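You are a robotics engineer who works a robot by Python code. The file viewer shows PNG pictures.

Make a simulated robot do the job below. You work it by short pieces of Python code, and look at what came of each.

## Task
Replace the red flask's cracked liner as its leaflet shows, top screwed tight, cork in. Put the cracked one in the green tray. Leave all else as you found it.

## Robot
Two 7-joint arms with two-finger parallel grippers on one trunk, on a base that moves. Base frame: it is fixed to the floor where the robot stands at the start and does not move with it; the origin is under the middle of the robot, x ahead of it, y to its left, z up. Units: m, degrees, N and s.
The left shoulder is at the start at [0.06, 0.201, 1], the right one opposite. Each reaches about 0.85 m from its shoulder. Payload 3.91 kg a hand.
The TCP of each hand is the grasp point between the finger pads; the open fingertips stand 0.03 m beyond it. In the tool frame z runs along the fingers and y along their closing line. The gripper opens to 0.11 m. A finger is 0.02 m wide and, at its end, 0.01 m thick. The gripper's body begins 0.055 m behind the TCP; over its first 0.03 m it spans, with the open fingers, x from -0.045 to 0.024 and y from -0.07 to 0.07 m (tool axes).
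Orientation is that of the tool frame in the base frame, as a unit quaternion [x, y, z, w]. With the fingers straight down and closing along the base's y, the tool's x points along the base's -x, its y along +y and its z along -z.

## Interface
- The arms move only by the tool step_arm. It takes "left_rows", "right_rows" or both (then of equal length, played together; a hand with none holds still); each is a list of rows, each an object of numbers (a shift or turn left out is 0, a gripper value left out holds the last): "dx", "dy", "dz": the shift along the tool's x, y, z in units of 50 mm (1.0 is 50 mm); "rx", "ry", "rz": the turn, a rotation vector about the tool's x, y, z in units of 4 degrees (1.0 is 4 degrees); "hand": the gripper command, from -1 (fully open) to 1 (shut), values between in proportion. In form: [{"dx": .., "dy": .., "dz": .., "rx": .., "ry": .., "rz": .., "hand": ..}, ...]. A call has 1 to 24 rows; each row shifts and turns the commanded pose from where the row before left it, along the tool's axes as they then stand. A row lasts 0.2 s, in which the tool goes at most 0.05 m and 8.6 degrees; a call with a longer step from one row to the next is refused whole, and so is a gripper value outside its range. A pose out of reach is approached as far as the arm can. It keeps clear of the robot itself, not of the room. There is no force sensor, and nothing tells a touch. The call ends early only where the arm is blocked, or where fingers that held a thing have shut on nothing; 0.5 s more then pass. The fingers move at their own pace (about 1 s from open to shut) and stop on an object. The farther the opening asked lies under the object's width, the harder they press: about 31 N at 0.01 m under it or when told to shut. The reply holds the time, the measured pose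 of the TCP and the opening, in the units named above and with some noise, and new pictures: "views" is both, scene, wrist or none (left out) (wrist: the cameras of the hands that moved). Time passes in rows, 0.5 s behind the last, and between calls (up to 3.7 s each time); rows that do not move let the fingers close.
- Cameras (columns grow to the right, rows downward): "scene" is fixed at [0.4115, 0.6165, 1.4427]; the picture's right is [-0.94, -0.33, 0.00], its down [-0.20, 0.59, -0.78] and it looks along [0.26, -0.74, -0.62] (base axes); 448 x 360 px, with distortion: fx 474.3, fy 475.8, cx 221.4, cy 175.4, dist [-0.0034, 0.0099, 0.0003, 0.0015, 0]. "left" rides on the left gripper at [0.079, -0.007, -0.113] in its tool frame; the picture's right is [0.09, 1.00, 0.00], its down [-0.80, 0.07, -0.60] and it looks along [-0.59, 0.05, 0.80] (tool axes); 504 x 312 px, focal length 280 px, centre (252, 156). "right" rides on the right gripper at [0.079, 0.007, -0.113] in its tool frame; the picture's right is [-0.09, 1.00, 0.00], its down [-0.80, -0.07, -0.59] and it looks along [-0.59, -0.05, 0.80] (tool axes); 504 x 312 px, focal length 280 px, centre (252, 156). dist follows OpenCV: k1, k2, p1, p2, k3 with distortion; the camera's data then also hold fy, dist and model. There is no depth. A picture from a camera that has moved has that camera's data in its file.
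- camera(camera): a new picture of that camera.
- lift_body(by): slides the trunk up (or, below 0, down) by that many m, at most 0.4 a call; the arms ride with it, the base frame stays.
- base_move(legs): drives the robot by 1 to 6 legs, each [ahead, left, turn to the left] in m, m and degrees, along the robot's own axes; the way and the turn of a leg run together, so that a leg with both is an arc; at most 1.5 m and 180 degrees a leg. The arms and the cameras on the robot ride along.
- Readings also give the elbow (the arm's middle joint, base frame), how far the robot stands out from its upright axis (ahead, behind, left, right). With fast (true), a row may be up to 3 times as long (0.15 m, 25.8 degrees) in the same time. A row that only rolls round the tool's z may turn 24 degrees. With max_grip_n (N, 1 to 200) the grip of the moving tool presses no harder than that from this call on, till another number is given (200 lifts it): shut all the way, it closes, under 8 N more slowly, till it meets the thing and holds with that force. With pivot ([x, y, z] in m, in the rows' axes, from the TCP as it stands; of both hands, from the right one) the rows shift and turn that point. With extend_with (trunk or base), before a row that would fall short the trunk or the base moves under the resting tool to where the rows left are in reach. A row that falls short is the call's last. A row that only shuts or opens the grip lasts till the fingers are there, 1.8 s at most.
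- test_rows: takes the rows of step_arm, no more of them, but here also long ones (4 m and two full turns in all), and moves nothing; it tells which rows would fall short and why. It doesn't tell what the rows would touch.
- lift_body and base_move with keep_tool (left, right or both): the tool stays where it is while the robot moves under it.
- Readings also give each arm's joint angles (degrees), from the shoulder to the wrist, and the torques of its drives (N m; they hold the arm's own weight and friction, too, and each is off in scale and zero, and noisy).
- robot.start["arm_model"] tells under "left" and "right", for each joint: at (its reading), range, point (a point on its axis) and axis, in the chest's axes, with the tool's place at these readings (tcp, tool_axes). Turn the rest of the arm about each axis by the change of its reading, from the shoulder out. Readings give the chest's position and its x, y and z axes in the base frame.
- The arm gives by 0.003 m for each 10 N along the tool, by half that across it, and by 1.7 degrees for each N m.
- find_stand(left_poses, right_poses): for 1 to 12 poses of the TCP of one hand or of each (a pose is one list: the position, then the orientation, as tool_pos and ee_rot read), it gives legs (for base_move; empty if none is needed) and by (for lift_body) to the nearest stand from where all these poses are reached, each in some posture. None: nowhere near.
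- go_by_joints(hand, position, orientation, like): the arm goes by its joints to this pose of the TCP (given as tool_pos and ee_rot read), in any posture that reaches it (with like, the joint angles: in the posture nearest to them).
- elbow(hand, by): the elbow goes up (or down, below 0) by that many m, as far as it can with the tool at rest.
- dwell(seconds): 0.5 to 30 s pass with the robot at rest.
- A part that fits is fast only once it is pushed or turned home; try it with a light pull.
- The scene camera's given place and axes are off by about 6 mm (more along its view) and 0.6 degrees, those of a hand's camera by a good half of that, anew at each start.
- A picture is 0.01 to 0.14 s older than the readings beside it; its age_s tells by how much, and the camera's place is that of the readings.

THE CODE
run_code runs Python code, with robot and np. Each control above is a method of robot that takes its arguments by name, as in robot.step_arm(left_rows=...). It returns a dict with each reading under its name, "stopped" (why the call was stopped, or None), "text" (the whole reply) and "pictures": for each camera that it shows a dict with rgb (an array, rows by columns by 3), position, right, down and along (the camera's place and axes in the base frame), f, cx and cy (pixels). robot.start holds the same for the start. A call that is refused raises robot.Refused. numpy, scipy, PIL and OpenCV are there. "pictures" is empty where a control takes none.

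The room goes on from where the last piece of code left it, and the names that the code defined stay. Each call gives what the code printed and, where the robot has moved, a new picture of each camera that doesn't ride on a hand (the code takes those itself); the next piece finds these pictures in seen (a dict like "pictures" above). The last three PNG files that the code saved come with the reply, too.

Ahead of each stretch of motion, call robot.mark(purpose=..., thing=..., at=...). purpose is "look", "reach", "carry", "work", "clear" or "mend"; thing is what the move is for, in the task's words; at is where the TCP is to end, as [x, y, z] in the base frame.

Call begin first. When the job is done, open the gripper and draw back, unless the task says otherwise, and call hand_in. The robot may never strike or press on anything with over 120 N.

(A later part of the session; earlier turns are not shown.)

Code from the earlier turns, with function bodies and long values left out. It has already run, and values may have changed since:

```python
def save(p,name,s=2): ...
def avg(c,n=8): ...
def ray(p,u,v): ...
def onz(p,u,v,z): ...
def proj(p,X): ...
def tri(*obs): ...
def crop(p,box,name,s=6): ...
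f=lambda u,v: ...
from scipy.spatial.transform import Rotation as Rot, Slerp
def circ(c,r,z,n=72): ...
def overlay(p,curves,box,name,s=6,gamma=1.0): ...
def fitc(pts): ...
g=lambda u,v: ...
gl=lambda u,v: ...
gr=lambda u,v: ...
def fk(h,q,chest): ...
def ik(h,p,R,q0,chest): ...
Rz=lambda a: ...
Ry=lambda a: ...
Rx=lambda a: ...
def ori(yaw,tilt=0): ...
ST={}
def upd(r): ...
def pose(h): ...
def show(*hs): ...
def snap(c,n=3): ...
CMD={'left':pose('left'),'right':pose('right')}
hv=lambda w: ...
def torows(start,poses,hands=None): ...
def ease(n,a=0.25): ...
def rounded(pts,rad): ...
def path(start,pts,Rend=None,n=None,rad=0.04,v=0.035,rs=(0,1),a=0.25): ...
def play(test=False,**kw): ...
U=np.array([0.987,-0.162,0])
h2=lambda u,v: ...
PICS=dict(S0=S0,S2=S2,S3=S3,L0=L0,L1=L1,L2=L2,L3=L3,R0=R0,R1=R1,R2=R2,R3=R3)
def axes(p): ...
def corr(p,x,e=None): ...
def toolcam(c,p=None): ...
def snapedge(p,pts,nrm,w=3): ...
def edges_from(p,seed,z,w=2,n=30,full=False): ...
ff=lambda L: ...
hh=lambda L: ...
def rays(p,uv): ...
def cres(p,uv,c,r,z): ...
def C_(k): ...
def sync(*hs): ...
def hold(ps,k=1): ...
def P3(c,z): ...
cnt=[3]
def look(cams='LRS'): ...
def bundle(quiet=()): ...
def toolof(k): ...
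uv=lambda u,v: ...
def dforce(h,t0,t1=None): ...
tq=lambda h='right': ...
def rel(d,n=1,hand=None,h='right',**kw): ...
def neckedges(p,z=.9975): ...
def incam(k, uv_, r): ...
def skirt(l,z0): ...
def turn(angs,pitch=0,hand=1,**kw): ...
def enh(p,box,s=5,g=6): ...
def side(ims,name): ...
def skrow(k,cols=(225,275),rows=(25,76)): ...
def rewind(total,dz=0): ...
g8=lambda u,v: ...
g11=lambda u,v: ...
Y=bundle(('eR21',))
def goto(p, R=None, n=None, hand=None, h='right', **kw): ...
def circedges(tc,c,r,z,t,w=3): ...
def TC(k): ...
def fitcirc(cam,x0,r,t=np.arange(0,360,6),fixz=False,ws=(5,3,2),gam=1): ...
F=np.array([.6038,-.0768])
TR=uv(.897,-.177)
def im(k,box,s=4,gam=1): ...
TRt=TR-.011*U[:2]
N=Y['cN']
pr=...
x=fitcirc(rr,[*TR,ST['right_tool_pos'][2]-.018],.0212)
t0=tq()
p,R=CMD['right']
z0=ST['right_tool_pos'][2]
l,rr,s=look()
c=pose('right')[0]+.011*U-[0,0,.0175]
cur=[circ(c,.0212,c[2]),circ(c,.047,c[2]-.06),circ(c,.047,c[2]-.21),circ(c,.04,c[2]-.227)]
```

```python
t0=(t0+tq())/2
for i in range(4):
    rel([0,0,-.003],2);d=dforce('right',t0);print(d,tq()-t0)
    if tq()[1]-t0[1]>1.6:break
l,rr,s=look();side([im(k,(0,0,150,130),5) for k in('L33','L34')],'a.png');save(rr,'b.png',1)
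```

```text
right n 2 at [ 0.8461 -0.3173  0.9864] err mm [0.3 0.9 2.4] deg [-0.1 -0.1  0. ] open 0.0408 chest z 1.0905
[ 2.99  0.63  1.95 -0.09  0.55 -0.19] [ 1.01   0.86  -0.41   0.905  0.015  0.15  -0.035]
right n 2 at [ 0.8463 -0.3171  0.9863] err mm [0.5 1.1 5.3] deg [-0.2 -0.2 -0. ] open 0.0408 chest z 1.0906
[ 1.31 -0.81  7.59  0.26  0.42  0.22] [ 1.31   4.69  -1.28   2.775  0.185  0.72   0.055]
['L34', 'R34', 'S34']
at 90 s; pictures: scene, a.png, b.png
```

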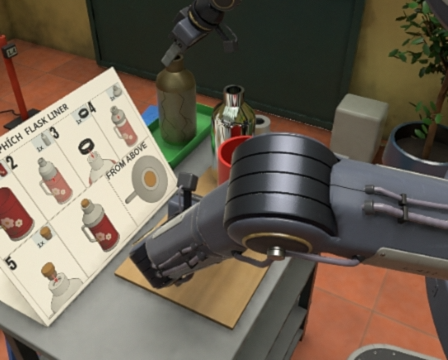

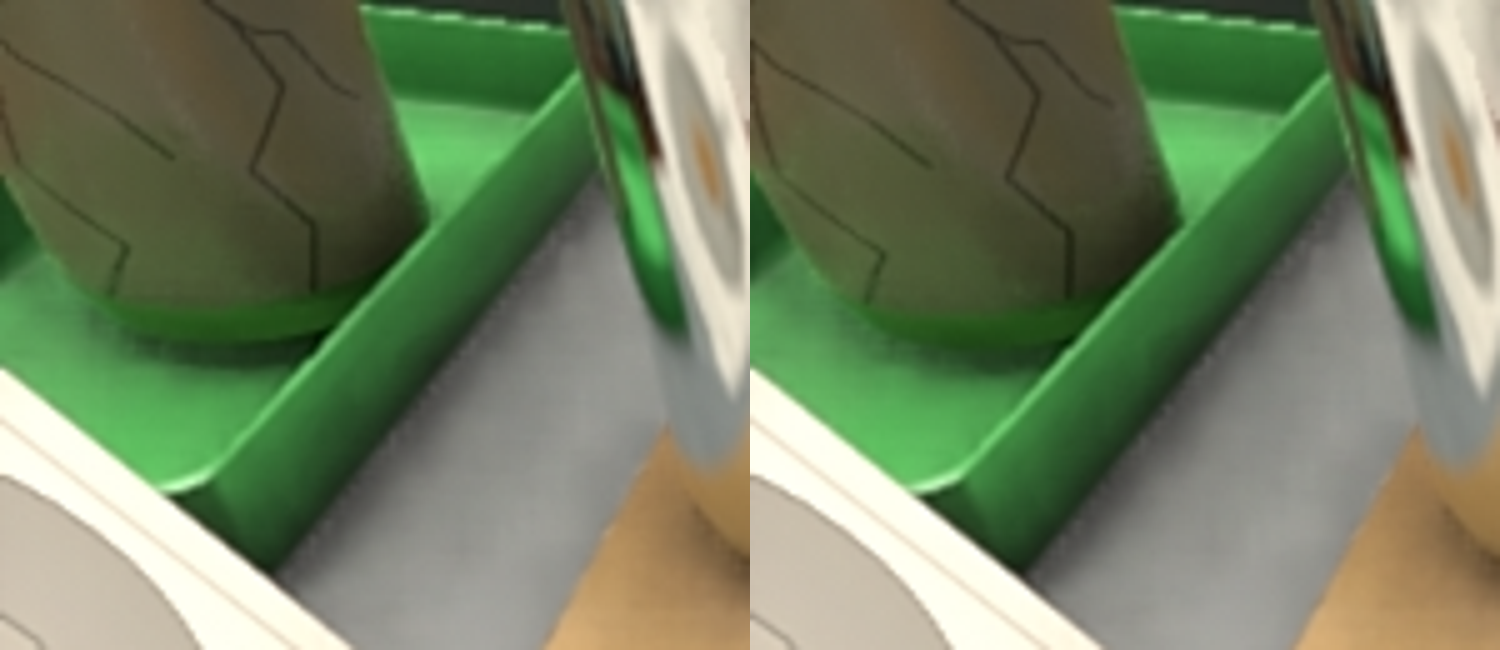

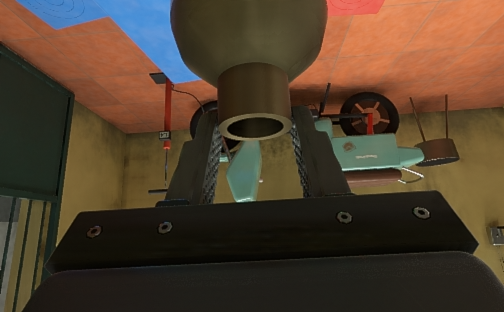

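```python
robot.mark(purpose='clear',thing="cracked liner",at=list(CMD['right'][0]+[-.04,0,.05]))
p,R=CMD['right'];p=p+[0,0,.003]
play(right=([(p,R)]*4,[1,hv(.08),hv(.08),hv(.08)]))
robot.mark(purpose='reach',thing="new liner",at=list(P3(N,.98)))
pr=path(CMD['right'],[p-R[:,2]*.085,P3(N,1.055),P3(N,.9805)],ori(0),rad=.05,v=.035,rs=(.2,.85),a=.25)
print(len(pr),play(test=True,right=(pr,hv(.08)))['text'])
play(right=(pr,hv(.08)),max_grip_n=200);show('right')
l,rr,s=look();print(fitcirc(rr,[*N,.975],.0212),fitcirc(TC('R35'),[0,0,.006],.0212));save(rr,'b.png',2);crop(s,(140,40,310,170),'c.png',6)
```

```text
right n 4 at [ 0.8466 -0.317   0.9858] err mm [0.8 1.2 1.8] deg [-0.4  0.3  0. ] open 0.0799 chest z 1.0905
12 every row is in reach
right n 12 at [ 0.6762 -0.2091  0.9823] err mm [1.6 0.9 1.8] deg [-0.2  0.1 -0. ] open 0.0799 chest z 1.0908
right [0.6762, -0.2091, 0.9823] [0.0, 1.0, -0.002, -0.001] open 0.0799 q [6.6, 47.2, 17.4, 70.3, -35.4, 70.1, 19.9] tau [-6.04, -15.97, 3.55, -4.97, 0.0, -0.08, 0.09]
['L35', 'R35', 'S35']
(array([ 0.6752, -0.2099,  0.9748]), 60, np.float64(0.12)) (array([0.0004, 0.0005, 0.0079]), 60, np.float64(0.11))
at 94 s; pictures: scene, b.png, c.png
```

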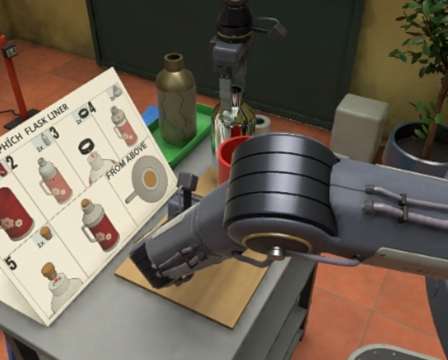

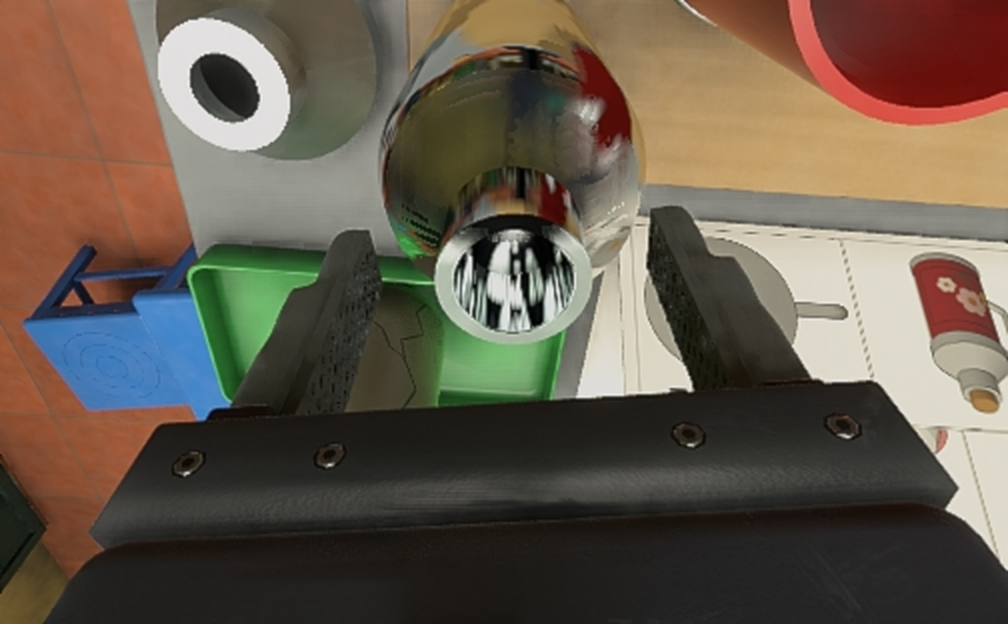

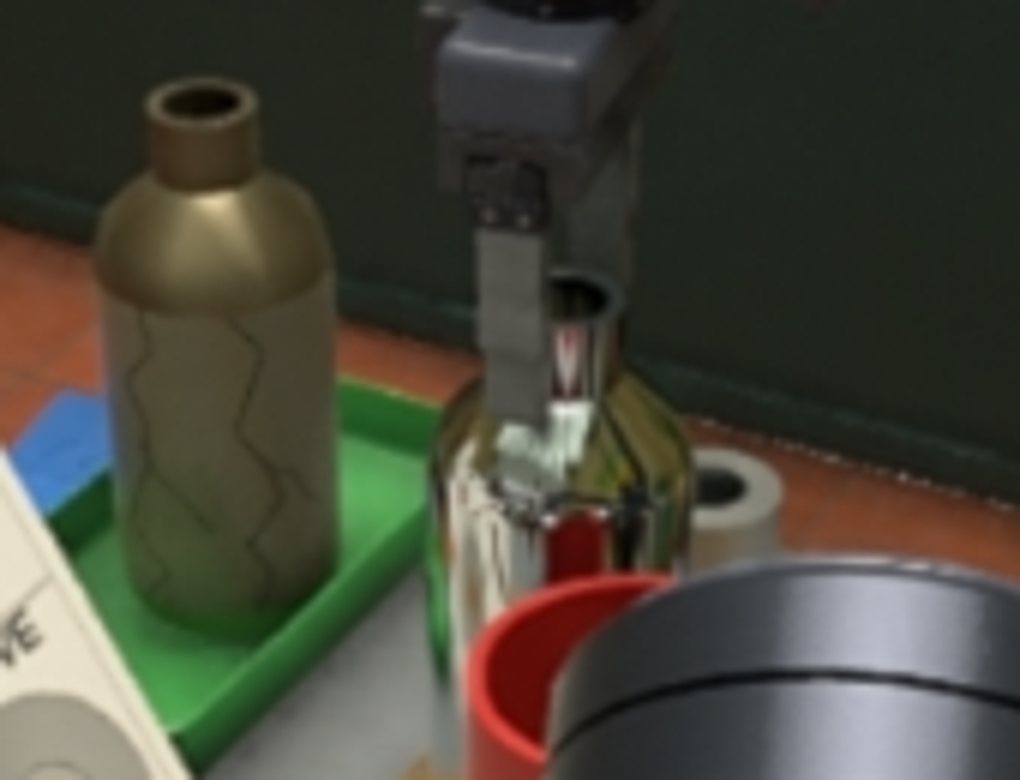

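```python
robot.mark(purpose='carry',thing="new liner",at=list(P3(F,.995)))
p,R=CMD['right'];p=p+[-.0003,.0002,-.0015]
play(right=([(p,R)]*2,[hv(.06),1]),max_grip_n=26);NEWgrip=pose('right')
rr,=look('R');print(fitcirc(TC('R36'),[0,0,.007],.0212))
pr=path(CMD['right'],[p+[0,0,.08],[.632,-.198,1.182]],R,rad=.05,v=.03,a=.35)
print(len(pr),play(test=True,right=(pr,1))['text'])
play(right=(pr,1));show('right')
l,rr,s=look();print(fitcirc(TC('R37'),[0,0,.007],.0212));save(l,'a.png',2);save(rr,'b.png',2);im('R37',(280,0,440,110),6,.5).save('c.png')
```

```text
right n 2 at [ 0.6773 -0.2082  0.9826] err mm [3.  1.6 3.6] deg [-0.2  0.3 -0. ] open 0.0415 chest z 1.0908
['R36']
(array([ 0.0003, -0.0001,  0.0066]), 59, np.float64(0.12))
11 every row is in reach
right n 11 at [ 0.6337 -0.1962  1.184 ] err mm [1.7 1.8 2. ] deg [-0.3  0.3 -0. ] open 0.0414 chest z 1.0909
right [0.6337, -0.1962, 1.184] [0.0, 1.0, -0.003, -0.003] open 0.0414 q [-1.3, 33.3, 21.4, 59.1, -30.8, 96.4, 18.6] tau [-5.42, -15.35, 3.42, -5.67, 0.12, -0.04, 0.07]
['L37', 'R37', 'S37']
(array([ 0.0004, -0.0001,  0.0064]), 59, np.float64(0.16))
at 99 s; pictures: scene, a.png, b.png, c.png
```

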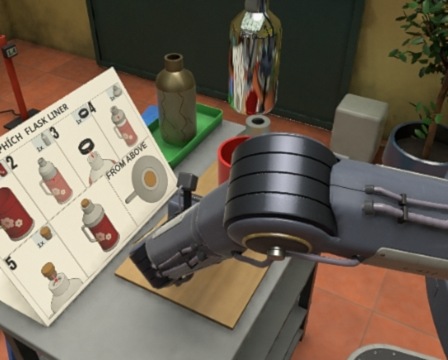

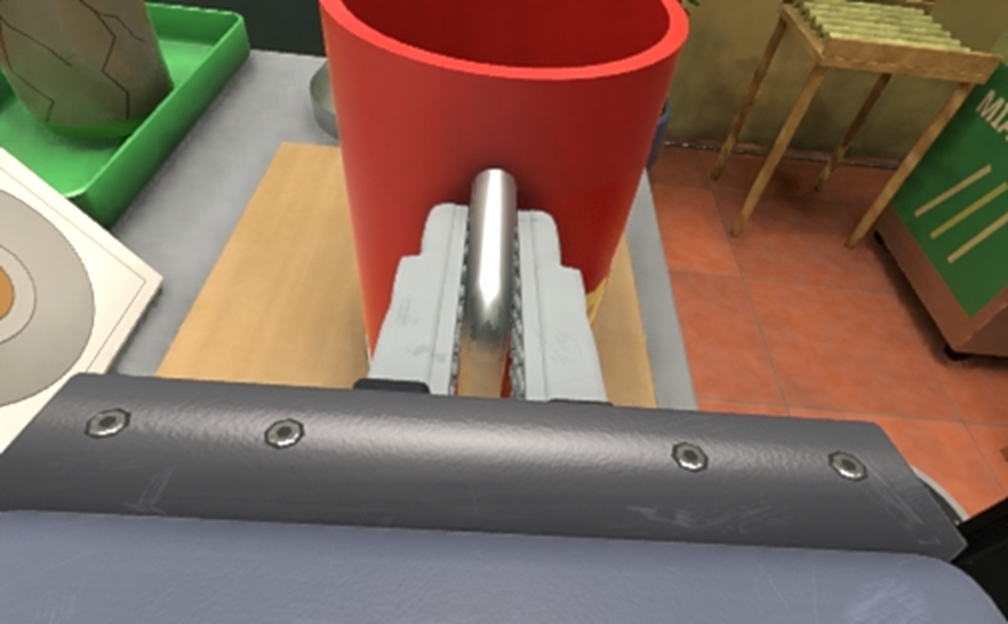

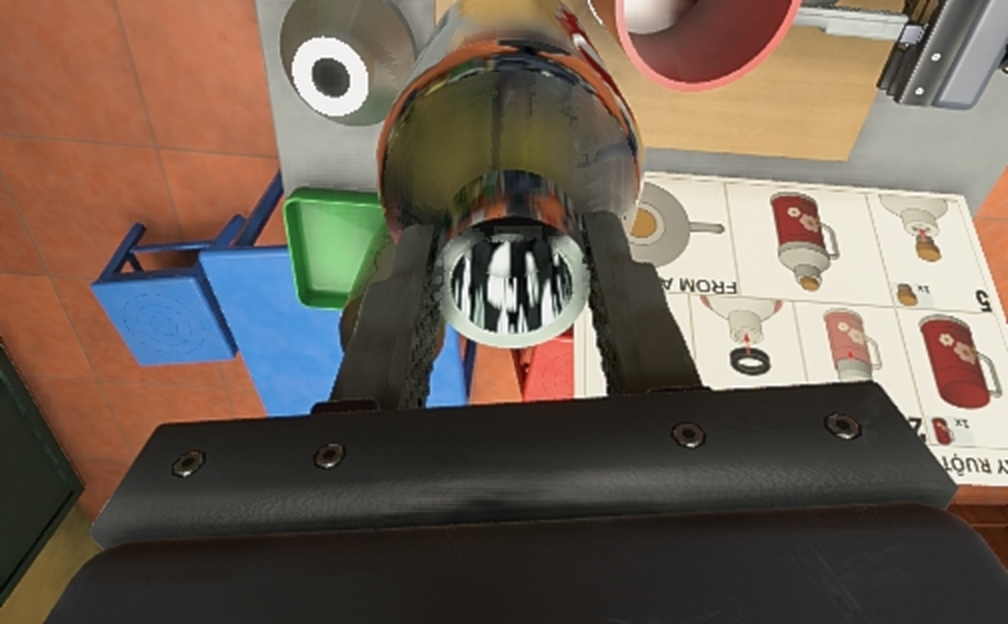

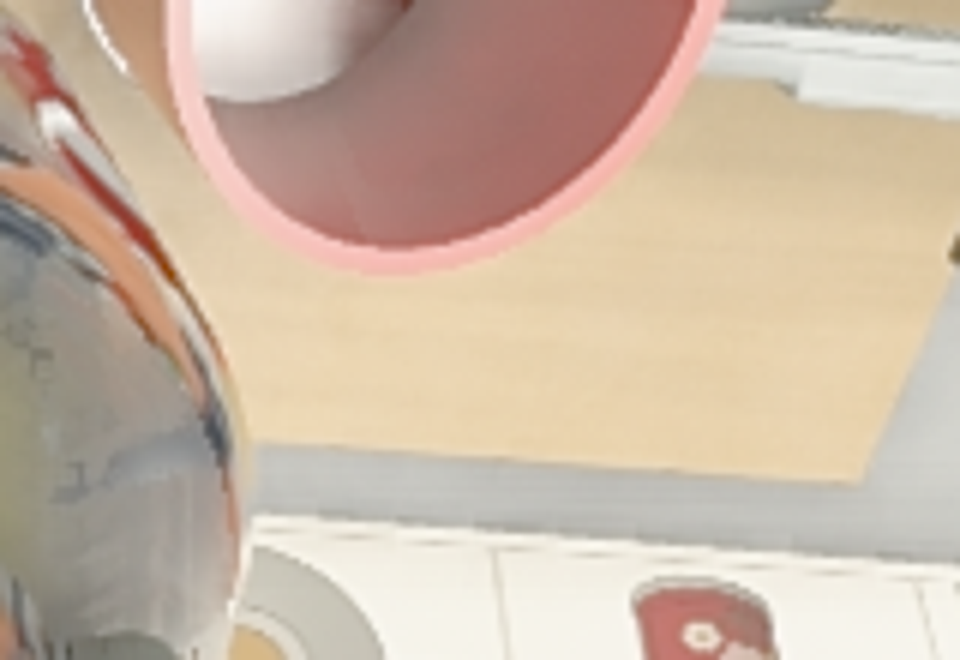

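```python
for k in('L21','L24','L29','L31','L35','L37'):print(k,fitcirc(C_(k),[*F,.9266],.0494,t=np.arange(20,140,3),fixz=True,ws=(2,2)))
for k in('R35','R37'):print(k,fitcirc(C_(k),[*F,.9266],.0549,t=np.arange(-90,60,3),fixz=True,ws=(2,1.5)))
for k in('S25','S37'):print(k,fitcirc(C_(k),[*F,.9266],.0549,t=np.arange(-25,50,3),fixz=True,ws=(2,1.5)))
p,R=CMD['right'];off=p-pose('right')[0];R=Rot.from_rotvec(np.radians([.1,-.1,0])).as_matrix()@R
pr=path(CMD['right'],[P3(F,1.184)+off,P3(F,1.166)+off],R,rad=.009,v=.025,a=.45)
play(right=(pr,1));show('right')
l,rr,s=look();save(l,'a.png',3);c=pose('right')[0]-[0,0,.0065]
cur=[circ(c,.047,c[2]-.06),circ(c,.047,c[2]-.21),circ(c,.04,c[2]-.227),circ(F,.0494,.9266)]
overlay(s,cur,(200,0,300,180),'c.png',6)
```

```text
L21 (array([ 0.6041, -0.0768,  0.9266]), 40, np.float64(0.1))
L24 (array([ 0.604 , -0.0764,  0.9266]), 40, np.float64(0.1))
L29 (array([ 0.6041, -0.0754,  0.9266]), 40, np.float64(0.07))
L31 (array([ 0.6042, -0.0754,  0.9266]), 40, np.float64(0.07))
L35 (array([ 0.6042, -0.0755,  0.9266]), 40, np.float64(0.11))
L37 (array([ 0.6042, -0.0755,  0.9266]), 40, np.float64(0.1))
R35 (array([ 0.604 , -0.0779,  0.9266]), 30, np.float64(0.11))
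R37 (array([ 0.6043, -0.0773,  0.9266]), 50, np.float64(0.11))
S25 (array([ 0.603 , -0.0729,  0.9266]), 25, np.float64(0.38))
S37 (array([ 0.6022, -0.069 ,  0.9266]), 25, np.float64(0.23))
right n 10 at [ 0.6037 -0.0772  1.1654] err mm [1.6 1.4 1.4] deg [-0.4  0.4 -0. ] open 0.0414 chest z 1.0909
right [0.6037, -0.0772, 1.1654] [0.0, 1.0, -0.003, -0.003] open 0.0414 q [-13.2, 36.1, 21.9, 65.7, -29.7, 92.0, 34.5] tau [-5.55, -14.61, 3.5, -6.28, 0.06, 0.14, 0.05]
['L38', 'R38', 'S38']
at 101 s; pictures: scene, a.png, c.png
```

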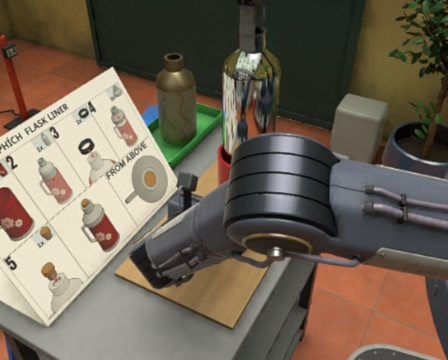

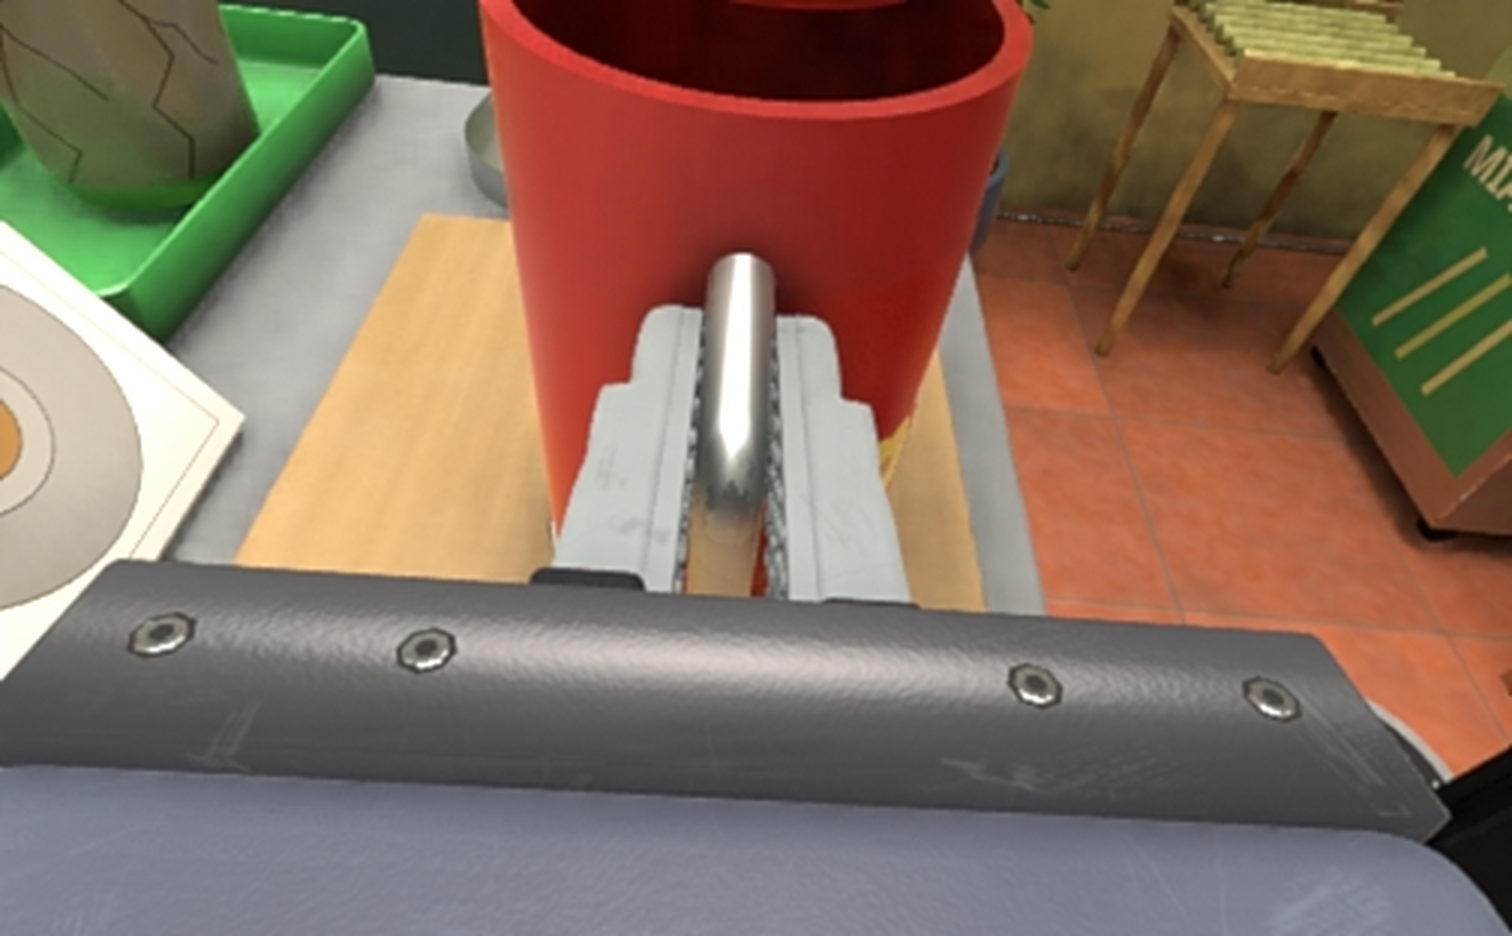

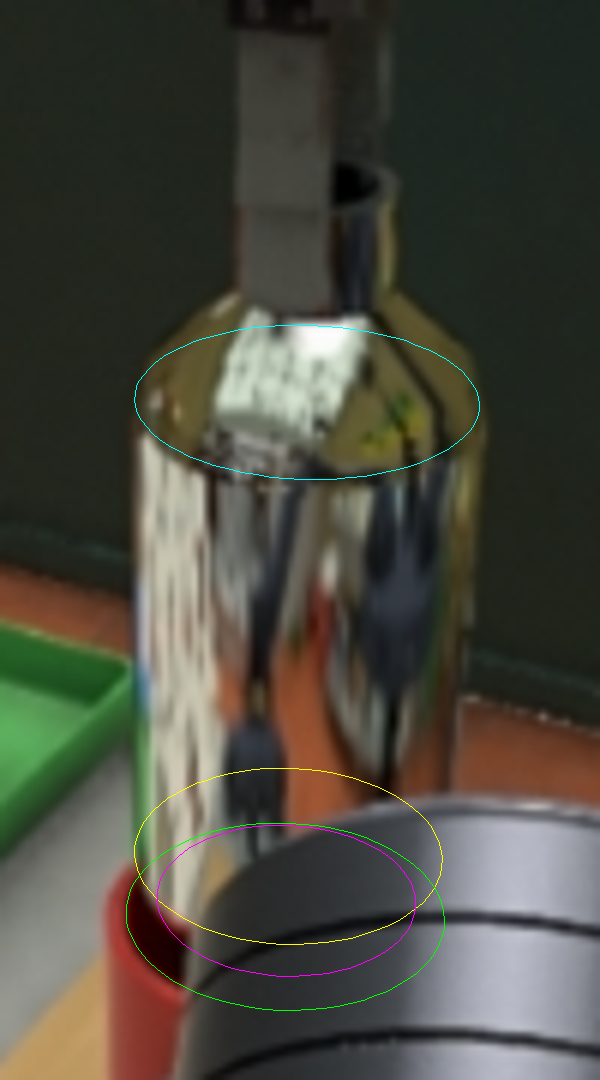

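```python
F=np.array([.6041,-.0762])
t0=tq();tl=tq('left');rel([.0004,.0004,-.012],4);print(dforce('right',t0),dforce('left',tl))
l,rr,s=look();print(fitcirc(TC('R39'),[0,0,.007],.0212));c=pose('right')[0]-[0,0,.0065]
cur=[circ(c,.0475,c[2]-.215),circ(c,.04,c[2]-.226),circ(F,.0494,.9266)]
overlay(l,cur,(150,0,360,60),'a.png',7);overlay(s,cur,(200,80,300,180),'c.png',8)
```

```text
right n 4 at [ 0.6032 -0.0766  1.1529] err mm [0.7 1.6 0.9] deg [-0.4  0.4 -0. ] open 0.0414 chest z 1.0905
[-0.02  0.19  0.08 -0.02  0.01  0.02] [-0.83  0.11  0.6   0.09 -0.12  0.18]
['L39', 'R39', 'S39']
(array([ 0.0003, -0.0001,  0.0065]), 60, np.float64(0.25))
at 102 s; pictures: scene, a.png, c.png
```

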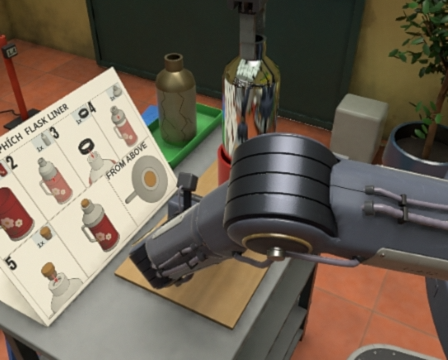

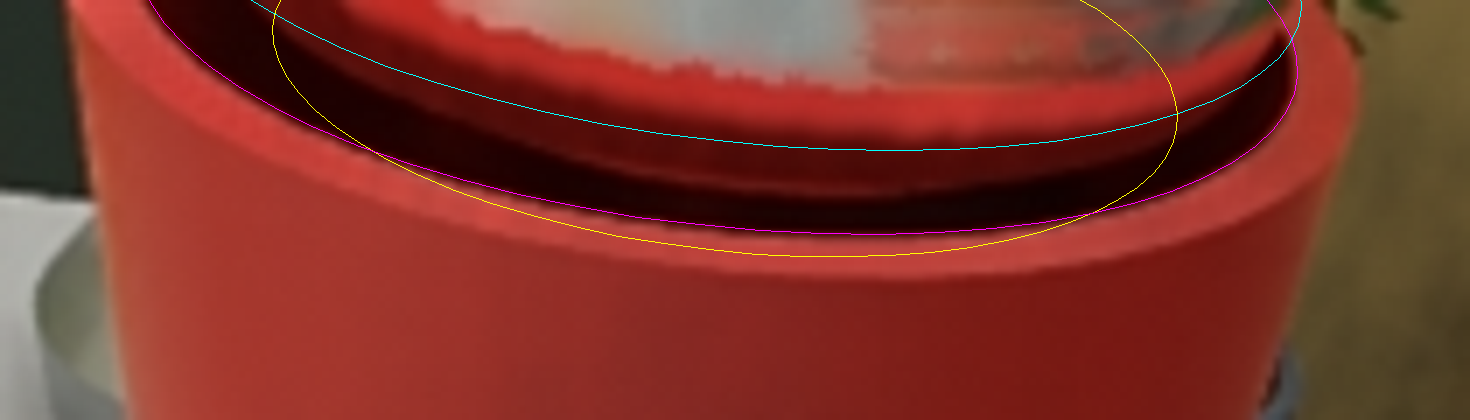

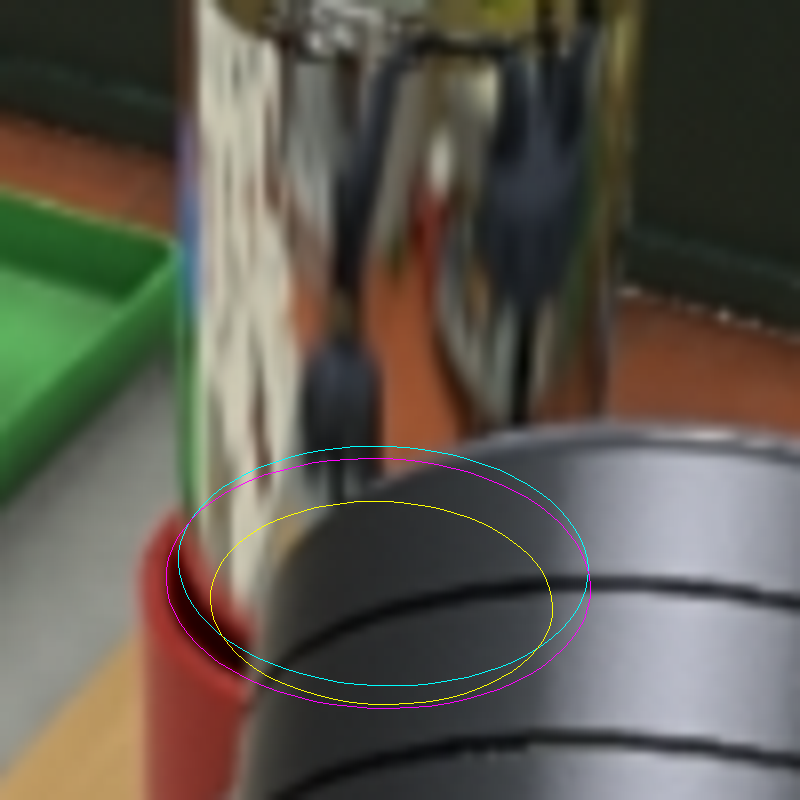

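```python
p,R=CMD['right']
play(right=([(p+[.0012,0,-d],R) for d in(.001,.004,.008,.013,.02,.027,.031)],1));print(dforce('right',t0),dforce('left',tl))
l,rr,s=look();x=fitcirc(TC('R40'),[0,0,.007],.0212);print(x)
if abs(x[0][2]-.0065)<.001 and abs(dforce('right',t0)[2])<4:
    p,R=CMD['right'];off=p-pose('right')[0]
    play(right=(path(CMD['right'],[P3(p,1.008+off[2])],R,v=.02,a=.35),1));show()
    l,rr,s=look();print(fitcirc(TC('R41'),[0,0,.007],.0212))
save(l,'a.png',2);save(rr,'b.png',2)
```

```text
right n 7 at [ 0.6036 -0.078   1.1226] err mm [-0.1  0.2  1.6] deg [-0.3  0.3 -0. ] open 0.0414 chest z 1.0905
[ 0.37 -1.21  0.35  0.37  0.1   0.08] [-0.52 -0.02  0.78  0.2  -0.05  0.1 ]
['L40', 'R40', 'S40']
(array([ 0.0003, -0.0001,  0.0066]), 60, np.float64(0.19))
right n 9 at [ 0.6046 -0.0764  1.0073] err mm [0.9 1.8 0.9] deg [-0.4  0.4 -0. ] open 0.0414 chest z 1.0905
left [0.6168, 0.0166, 0.8884] [-0.509, 0.585, -0.412, -0.478] open 0.0117 q [11.9, 71.0, 7.0, 74.4, 52.0, 69.8, 40.7] tau [-5.93, -16.04, 2.52, -2.79, 0.22, 0.26, -0.07]
right [0.6046, -0.0764, 1.0073] [0.0, 1.0, -0.003, -0.003] open 0.0414 q [-7.4, 43.1, 18.9, 83.4, -34.3, 68.0, 39.2] tau [-5.79, -16.04, 4.2, -5.35, 0.11, 0.14, 0.06]
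['L41', 'R41', 'S41']
(array([ 0.0002, -0.    ,  0.0067]), 59, np.float64(0.18))
at 106 s; pictures: scene, a.png, b.png
```

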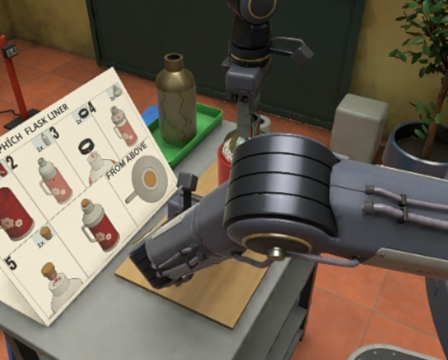

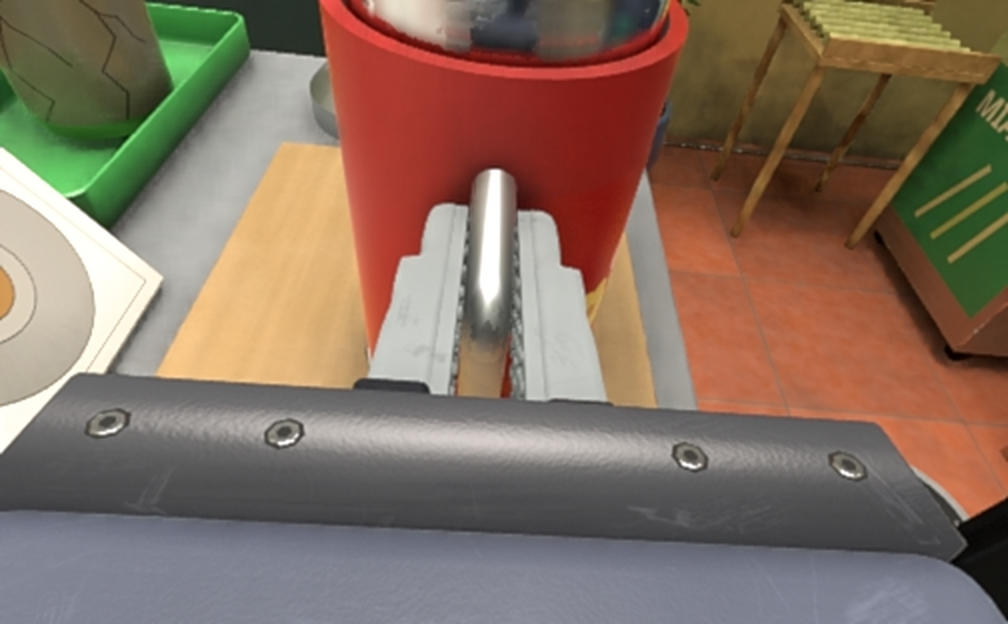

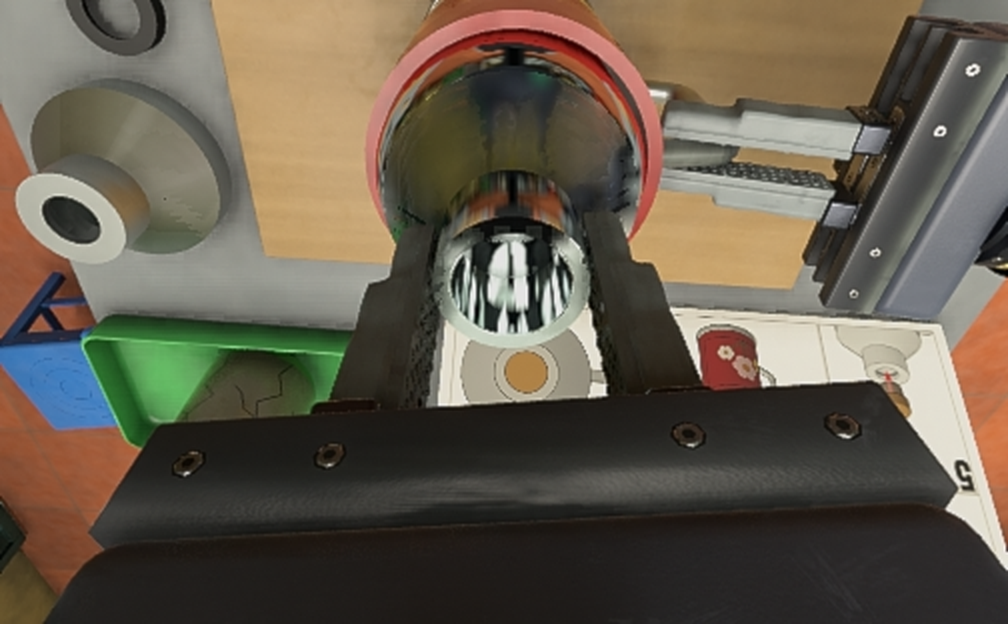

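```python
def rimfit(k): return fitcirc(C_(k),[*F,.9266],.0549,t=np.r_[70:140:3,220:290:3],ws=(3,2,1.5))
x=fitcirc(C_('R24'),[*F,.988],.0212,t=np.r_[140:225:4,-35:35:4]);print('old',x,rimfit('R24'))
print('old ring',fitcirc(C_('R22'),[*F,.991],.0253,gam=.6),rimfit('R22'))
print('now',fitcirc(C_('R41'),[*F,1.0],.0212),rimfit('R41'))
robot.mark(purpose='work',thing="new liner",at=list(P3(F,.994)))
t0=tq();p,R=CMD['right']
play(right=([(p+[0,0,-d],R) for d in(.003,.006,.009,.011,.013,.015,.017,.018)],1));print(dforce('right',t0))
l,rr,s=look();print(fitcirc(TC('R42'),[0,0,.007],.0212),fitcirc(rr,[*F,ST['right_tool_pos'][2]-.0065],.0212),rimfit('R42'));save(l,'a.png',2);save(rr,'b.png',2)
```

```text
old (array([ 0.6028, -0.0784,  0.9866]), 40, np.float64(0.13)) (array([ 0.6022, -0.0782,  0.9262]), 48, np.float64(0.11))
old ring (array([ 0.604 , -0.0773,  0.9908]), 60, np.float64(0.12)) (array([ 0.6041, -0.0772,  0.9259]), 48, np.float64(0.1))
now (array([ 0.6051, -0.0792,  0.9999]), 59, np.float64(0.16)) (array([ 0.6043, -0.0779,  0.9261]), 48, np.float64(0.13))
right n 8 at [ 0.6049 -0.0767  0.9944] err mm [1.2 1.5 6. ] deg [-0.4  0.4  0.1] open 0.0414 chest z 1.0907
[-1.94 -1.68 11.94  0.37 -0.07  0.1 ]
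['L42', 'R42', 'S42']
(array([ 0.0002, -0.0001,  0.0068]), 60, np.float64(0.12)) (array([ 0.6051, -0.0769,  0.9872]), 60, np.float64(0.15)) (array([ 0.604 , -0.0762,  0.9265]), 48, np.float64(0.11))
at 108 s; pictures: scene, a.png, b.png
```

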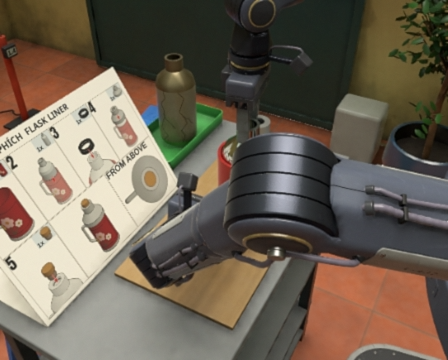

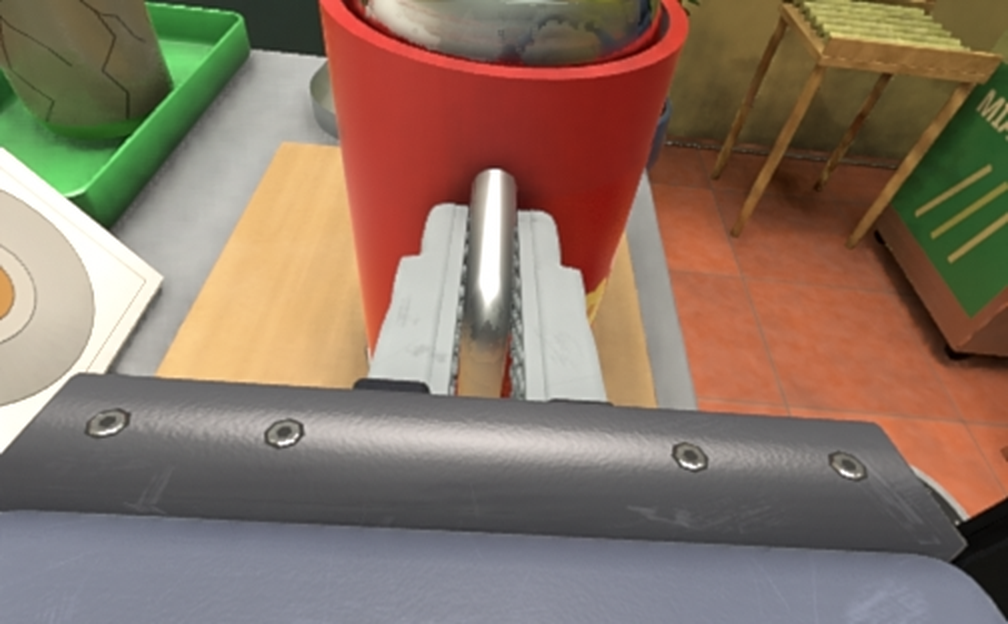

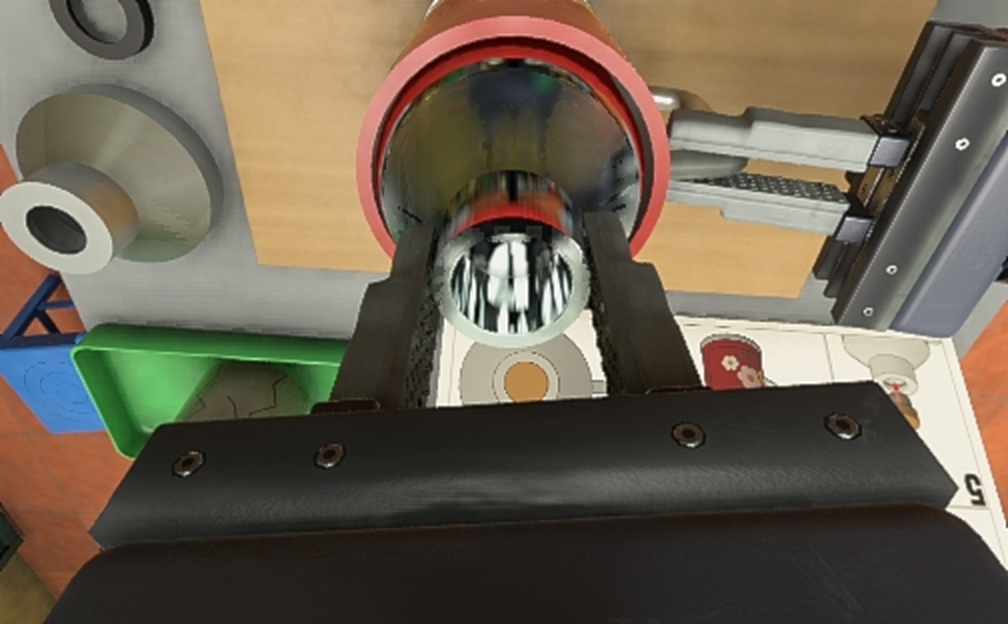

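```python
rel([0,0,.0075],3);print(dforce('right',t0));show()
l,rr,s=look();print(fitcirc(TC('R43'),[0,0,.007],.0212),fitcirc(rr,[*F,ST['right_tool_pos'][2]-.0065],.0212),rimfit('R43'))
```

```text
right n 3 at [ 0.6048 -0.0765  0.9963] err mm [1.1 1.7 0.4] deg [-0.3 -0.  -0. ] open 0.0414 chest z 1.0904
[ 0.86  0.23  1.02 -0.05  0.38  0.06]
left [0.6168, 0.0166, 0.8885] [-0.508, 0.585, -0.412, -0.478] open 0.0117 q [11.9, 71.0, 7.0, 74.4, 52.0, 69.8, 40.7] tau [-5.98, -16.13, 2.46, -2.79, 0.2, 0.31, -0.07]
right [0.6048, -0.0765, 0.9963] [0.0, 1.0, -0.002, 0.001] open 0.0414 q [-6.2, 43.7, 19.9, 84.5, -35.8, 66.4, 40.2] tau [-5.41, -15.79, 4.22, -5.13, 0.0, -0.01, 0.13]
['L43', 'R43', 'S43']
(array([ 0.0002, -0.0001,  0.0067]), 60, np.float64(0.15)) (array([ 0.6054, -0.0782,  0.9903]), 60, np.float64(0.15)) (array([ 0.6049, -0.0766,  0.9263]), 48, np.float64(0.17))
at 109 s; pictures: scene
```

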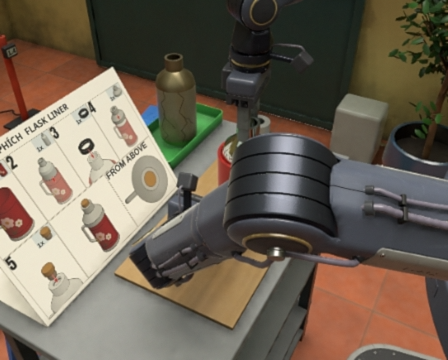

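```python
for k in('L21','L24','L27','L28','L29','L31','L41','L42','L43'):print(k,PICS[k]['st']['left_tool_pos'],PICS[k]['st']['left_joint torques'],PICS[k]['st']['right_joint torques'])
side([im(k,(160,0,350,60),4) for k in('L27','L42')],'a.png')
print(tri((C_('R37'),280+250/6-.5,102/6-.5),(C_('R37'),280+250/6-.5,103/6-.5))[1])
for z in(.755,.76,.765,.77):print(z,[np.linalg.norm(onz(C_('R37'),280+u/6-.5,v/6-.5,z)[:2]-[.6043,-.0773]).round(4) for u,v in[(215,98),(260,102),(320,84),(380,35)]])
```

```text
L21 [0.6166, 0.0149, 0.8882] [-5.2, -16.39, 2.37, -3.18, 0.28, 0.27, -0.12] [-4.94, -14.11, 3.36, -4.83, 0.03, -0.04, 0.05]
L24 [0.6166, 0.015, 0.8882] [-5.49, -16.63, 2.33, -3.01, 0.24, 0.23, -0.1] [-4.81, -13.72, 3.22, -5.03, 0.01, -0.06, 0.1]
L27 [0.6167, 0.0163, 0.8884] [-5.65, -16.1, 2.41, -3.07, 0.2, 0.29, -0.13] [-4.15, -11.2, 2.46, -3.88, -0.41, 0.01, 0.15]
Traceback (most recent call last):
  File "code53", line 2, in <module>
    for k in('L21','L24','L27','L28','L29','L31','L41','L42','L43'):print(k,PICS[k]['st']['left_tool_pos'],PICS[k]['st']['left_joint torques'],PICS[k]['st']['right_joint torques'])
                                                                            ~~~~^^^
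KeyError: 'L28'
at 109 s; pictures: none, as the robot has not moved
```

```python
p,R=CMD['right'];c=np.array([-.0006,.0008,0])
ps=[(p+c*k+[0,0,d],R) for k,d in[(.3,.004),(.7,.010),(1,.013),(1,.010),(1,.005),(1,.001),(1,-.002),(1,-.005),(1,-.008),(1,-.010),(1,-.012),(1,-.012)]]
play(right=(ps,1));print(dforce('right',t0));show()
l,rr,s=look();k='R%d'%cnt[0];print(fitcirc(TC(k),[0,0,.006],.0212),fitcirc(rr,[*F,.9872],.0212),rimfit(k));save(rr,'b.png',2)
```

```text
right n 12 at [ 0.6041 -0.0763  0.9937] err mm [1.  1.1 9.8] deg [-0.3 -0.   0.1] open 0.0414 chest z 1.0904
[-0.37 -1.67 20.12  0.2   0.33  0.17]
left [0.6167, 0.0165, 0.8884] [-0.509, 0.586, -0.412, -0.478] open 0.0117 q [11.9, 71.2, 6.9, 74.1, 51.9, 69.9, 40.8] tau [-6.11, -16.6, 2.21, -2.47, 0.06, 0.37, -0.06]
right [0.6041, -0.0763, 0.9937] [-0.001, 1.0, -0.002, 0.001] open 0.0414 q [-6.5, 44.1, 19.5, 84.6, -35.8, 65.9, 40.3] tau [-3.61, -7.57, 1.14, -1.06, 0.09, -0.27, 0.23]
['L44', 'R44', 'S44']
(array([-0.0001, -0.0001,  0.007 ]), 60, np.float64(0.21)) (array([ 0.6035, -0.0764,  0.9861]), 60, np.float64(0.21)) (array([ 0.6031, -0.0762,  0.9256]), 48, np.float64(0.1))
at 112 s; pictures: scene, b.png
```

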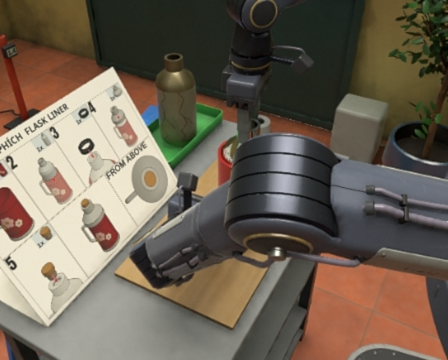

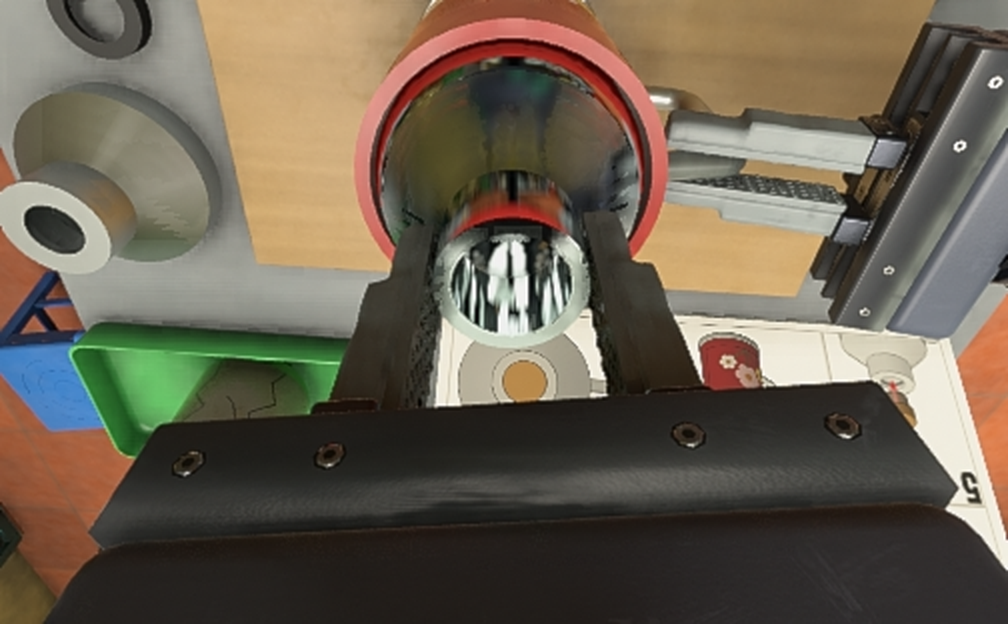

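```python
rel([0,0,.0115],4);print(dforce('right',t0));show()
l,rr,s=look();k='R%d'%cnt[0];print(fitcirc(TC(k),[0,0,.006],.0212),fitcirc(rr,[*F,ST['right_tool_pos'][2]-.0065],.0212),rimfit(k))
```

```text
right n 4 at [ 0.6035 -0.0764  0.9953] err mm [ 0.4  1.  -0.1] deg [-0.3  0.1 -0. ] open 0.0412 chest z 1.0891
[ 1.21 -0.72  0.21  0.19  0.38  0.07]
left [0.6168, 0.0166, 0.8885] [-0.508, 0.585, -0.412, -0.478] open 0.0117 q [11.9, 71.0, 7.0, 74.3, 51.9, 69.9, 40.7] tau [-5.88, -16.25, 2.58, -2.75, 0.28, 0.27, -0.06]
right [0.6035, -0.0764, 0.9953] [0.0, 1.0, -0.002, 0.0] open 0.0412 q [-6.6, 43.7, 19.5, 84.8, -35.5, 66.1, 40.3] tau [-6.42, -16.15, 4.31, -5.12, 0.05, 0.06, 0.13]
['L45', 'R45', 'S45']
(array([-0.    , -0.    ,  0.0068]), 60, np.float64(0.25)) (array([ 0.6029, -0.0766,  0.9884]), 60, np.float64(0.25)) (array([ 0.6034, -0.0765,  0.926 ]), 48, np.float64(0.12))
at 113 s; pictures: scene
```

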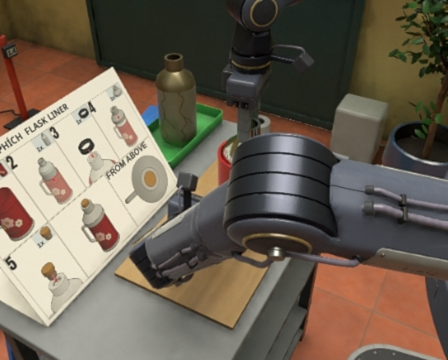

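```python
def gap():
    l,rr=look('LR');k='R%d'%cnt[0];a=fitcirc(TC(k),[0,0,.0065],.0212);b=fitcirc(rr,[*F,ST['right_tool_pos'][2]-a[0][2]],.0212);c=rimfit(k)
    print('in hand',a,'lip-rim',(b[0]-c[0]).round(4),'force',dforce('right',t0)[:3],'tau',tq());return (b[0]-c[0])[2]
t0=np.mean([PICS[k]['st']['right_joint torques'] for k in('R41','R43','R45')],0)
p,R=CMD['right'];pc=p-[0,0,.0019]
ps=[(pc+[0,0,d],R) for d in(.008,.022,.04,.052,.055,.05,.038,.024,.013,.006,.002,-.001,-.004,-.007,-.010,-.013,-.0145,-.0145,-.0145)]
play(right=(ps,1),max_grip_n=200);gap()
```

```text
right n 19 at [ 0.6047 -0.0747  0.994 ] err mm [ 1.6  2.7 15. ] deg [-0.3 -0.1  0.1] open 0.0412 chest z 1.0906
['L46', 'R46']
in hand (array([-0.0004, -0.0001,  0.0072]), 60, np.float64(0.18)) lip-rim [0.0012 0.0004 0.0605] force [-1.14 -3.42 31.08] tau [-2.29 -2.26  0.61  1.34  0.63 -0.92  0.2 ]
at 117 s; pictures: scene
```

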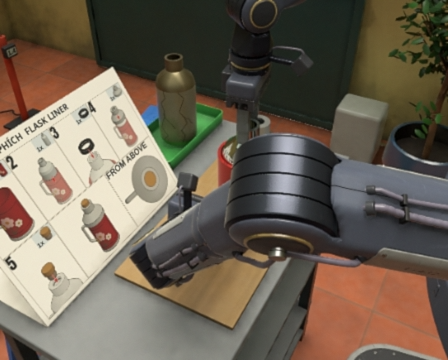

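```python
ps=[(pc+[0,0,d],R) for d in(-.011,-.007,-.003,-.001,0,.0008)]
play(right=(ps,1));gap()
```

```text
right n 6 at [ 0.6047 -0.0757  0.996 ] err mm [1.6 1.7 1.7] deg [-0.3 -0.  -0. ] open 0.041 chest z 1.0907
['L47', 'R47']
in hand (array([-0.0004, -0.    ,  0.0072]), 60, np.float64(0.16)) lip-rim [0.0007 0.0001 0.0624] force [2.25 0.14 1.09] tau [ -6.09 -15.77   4.15  -4.49   0.05   0.09   0.14]
at 119 s; pictures: scene
```

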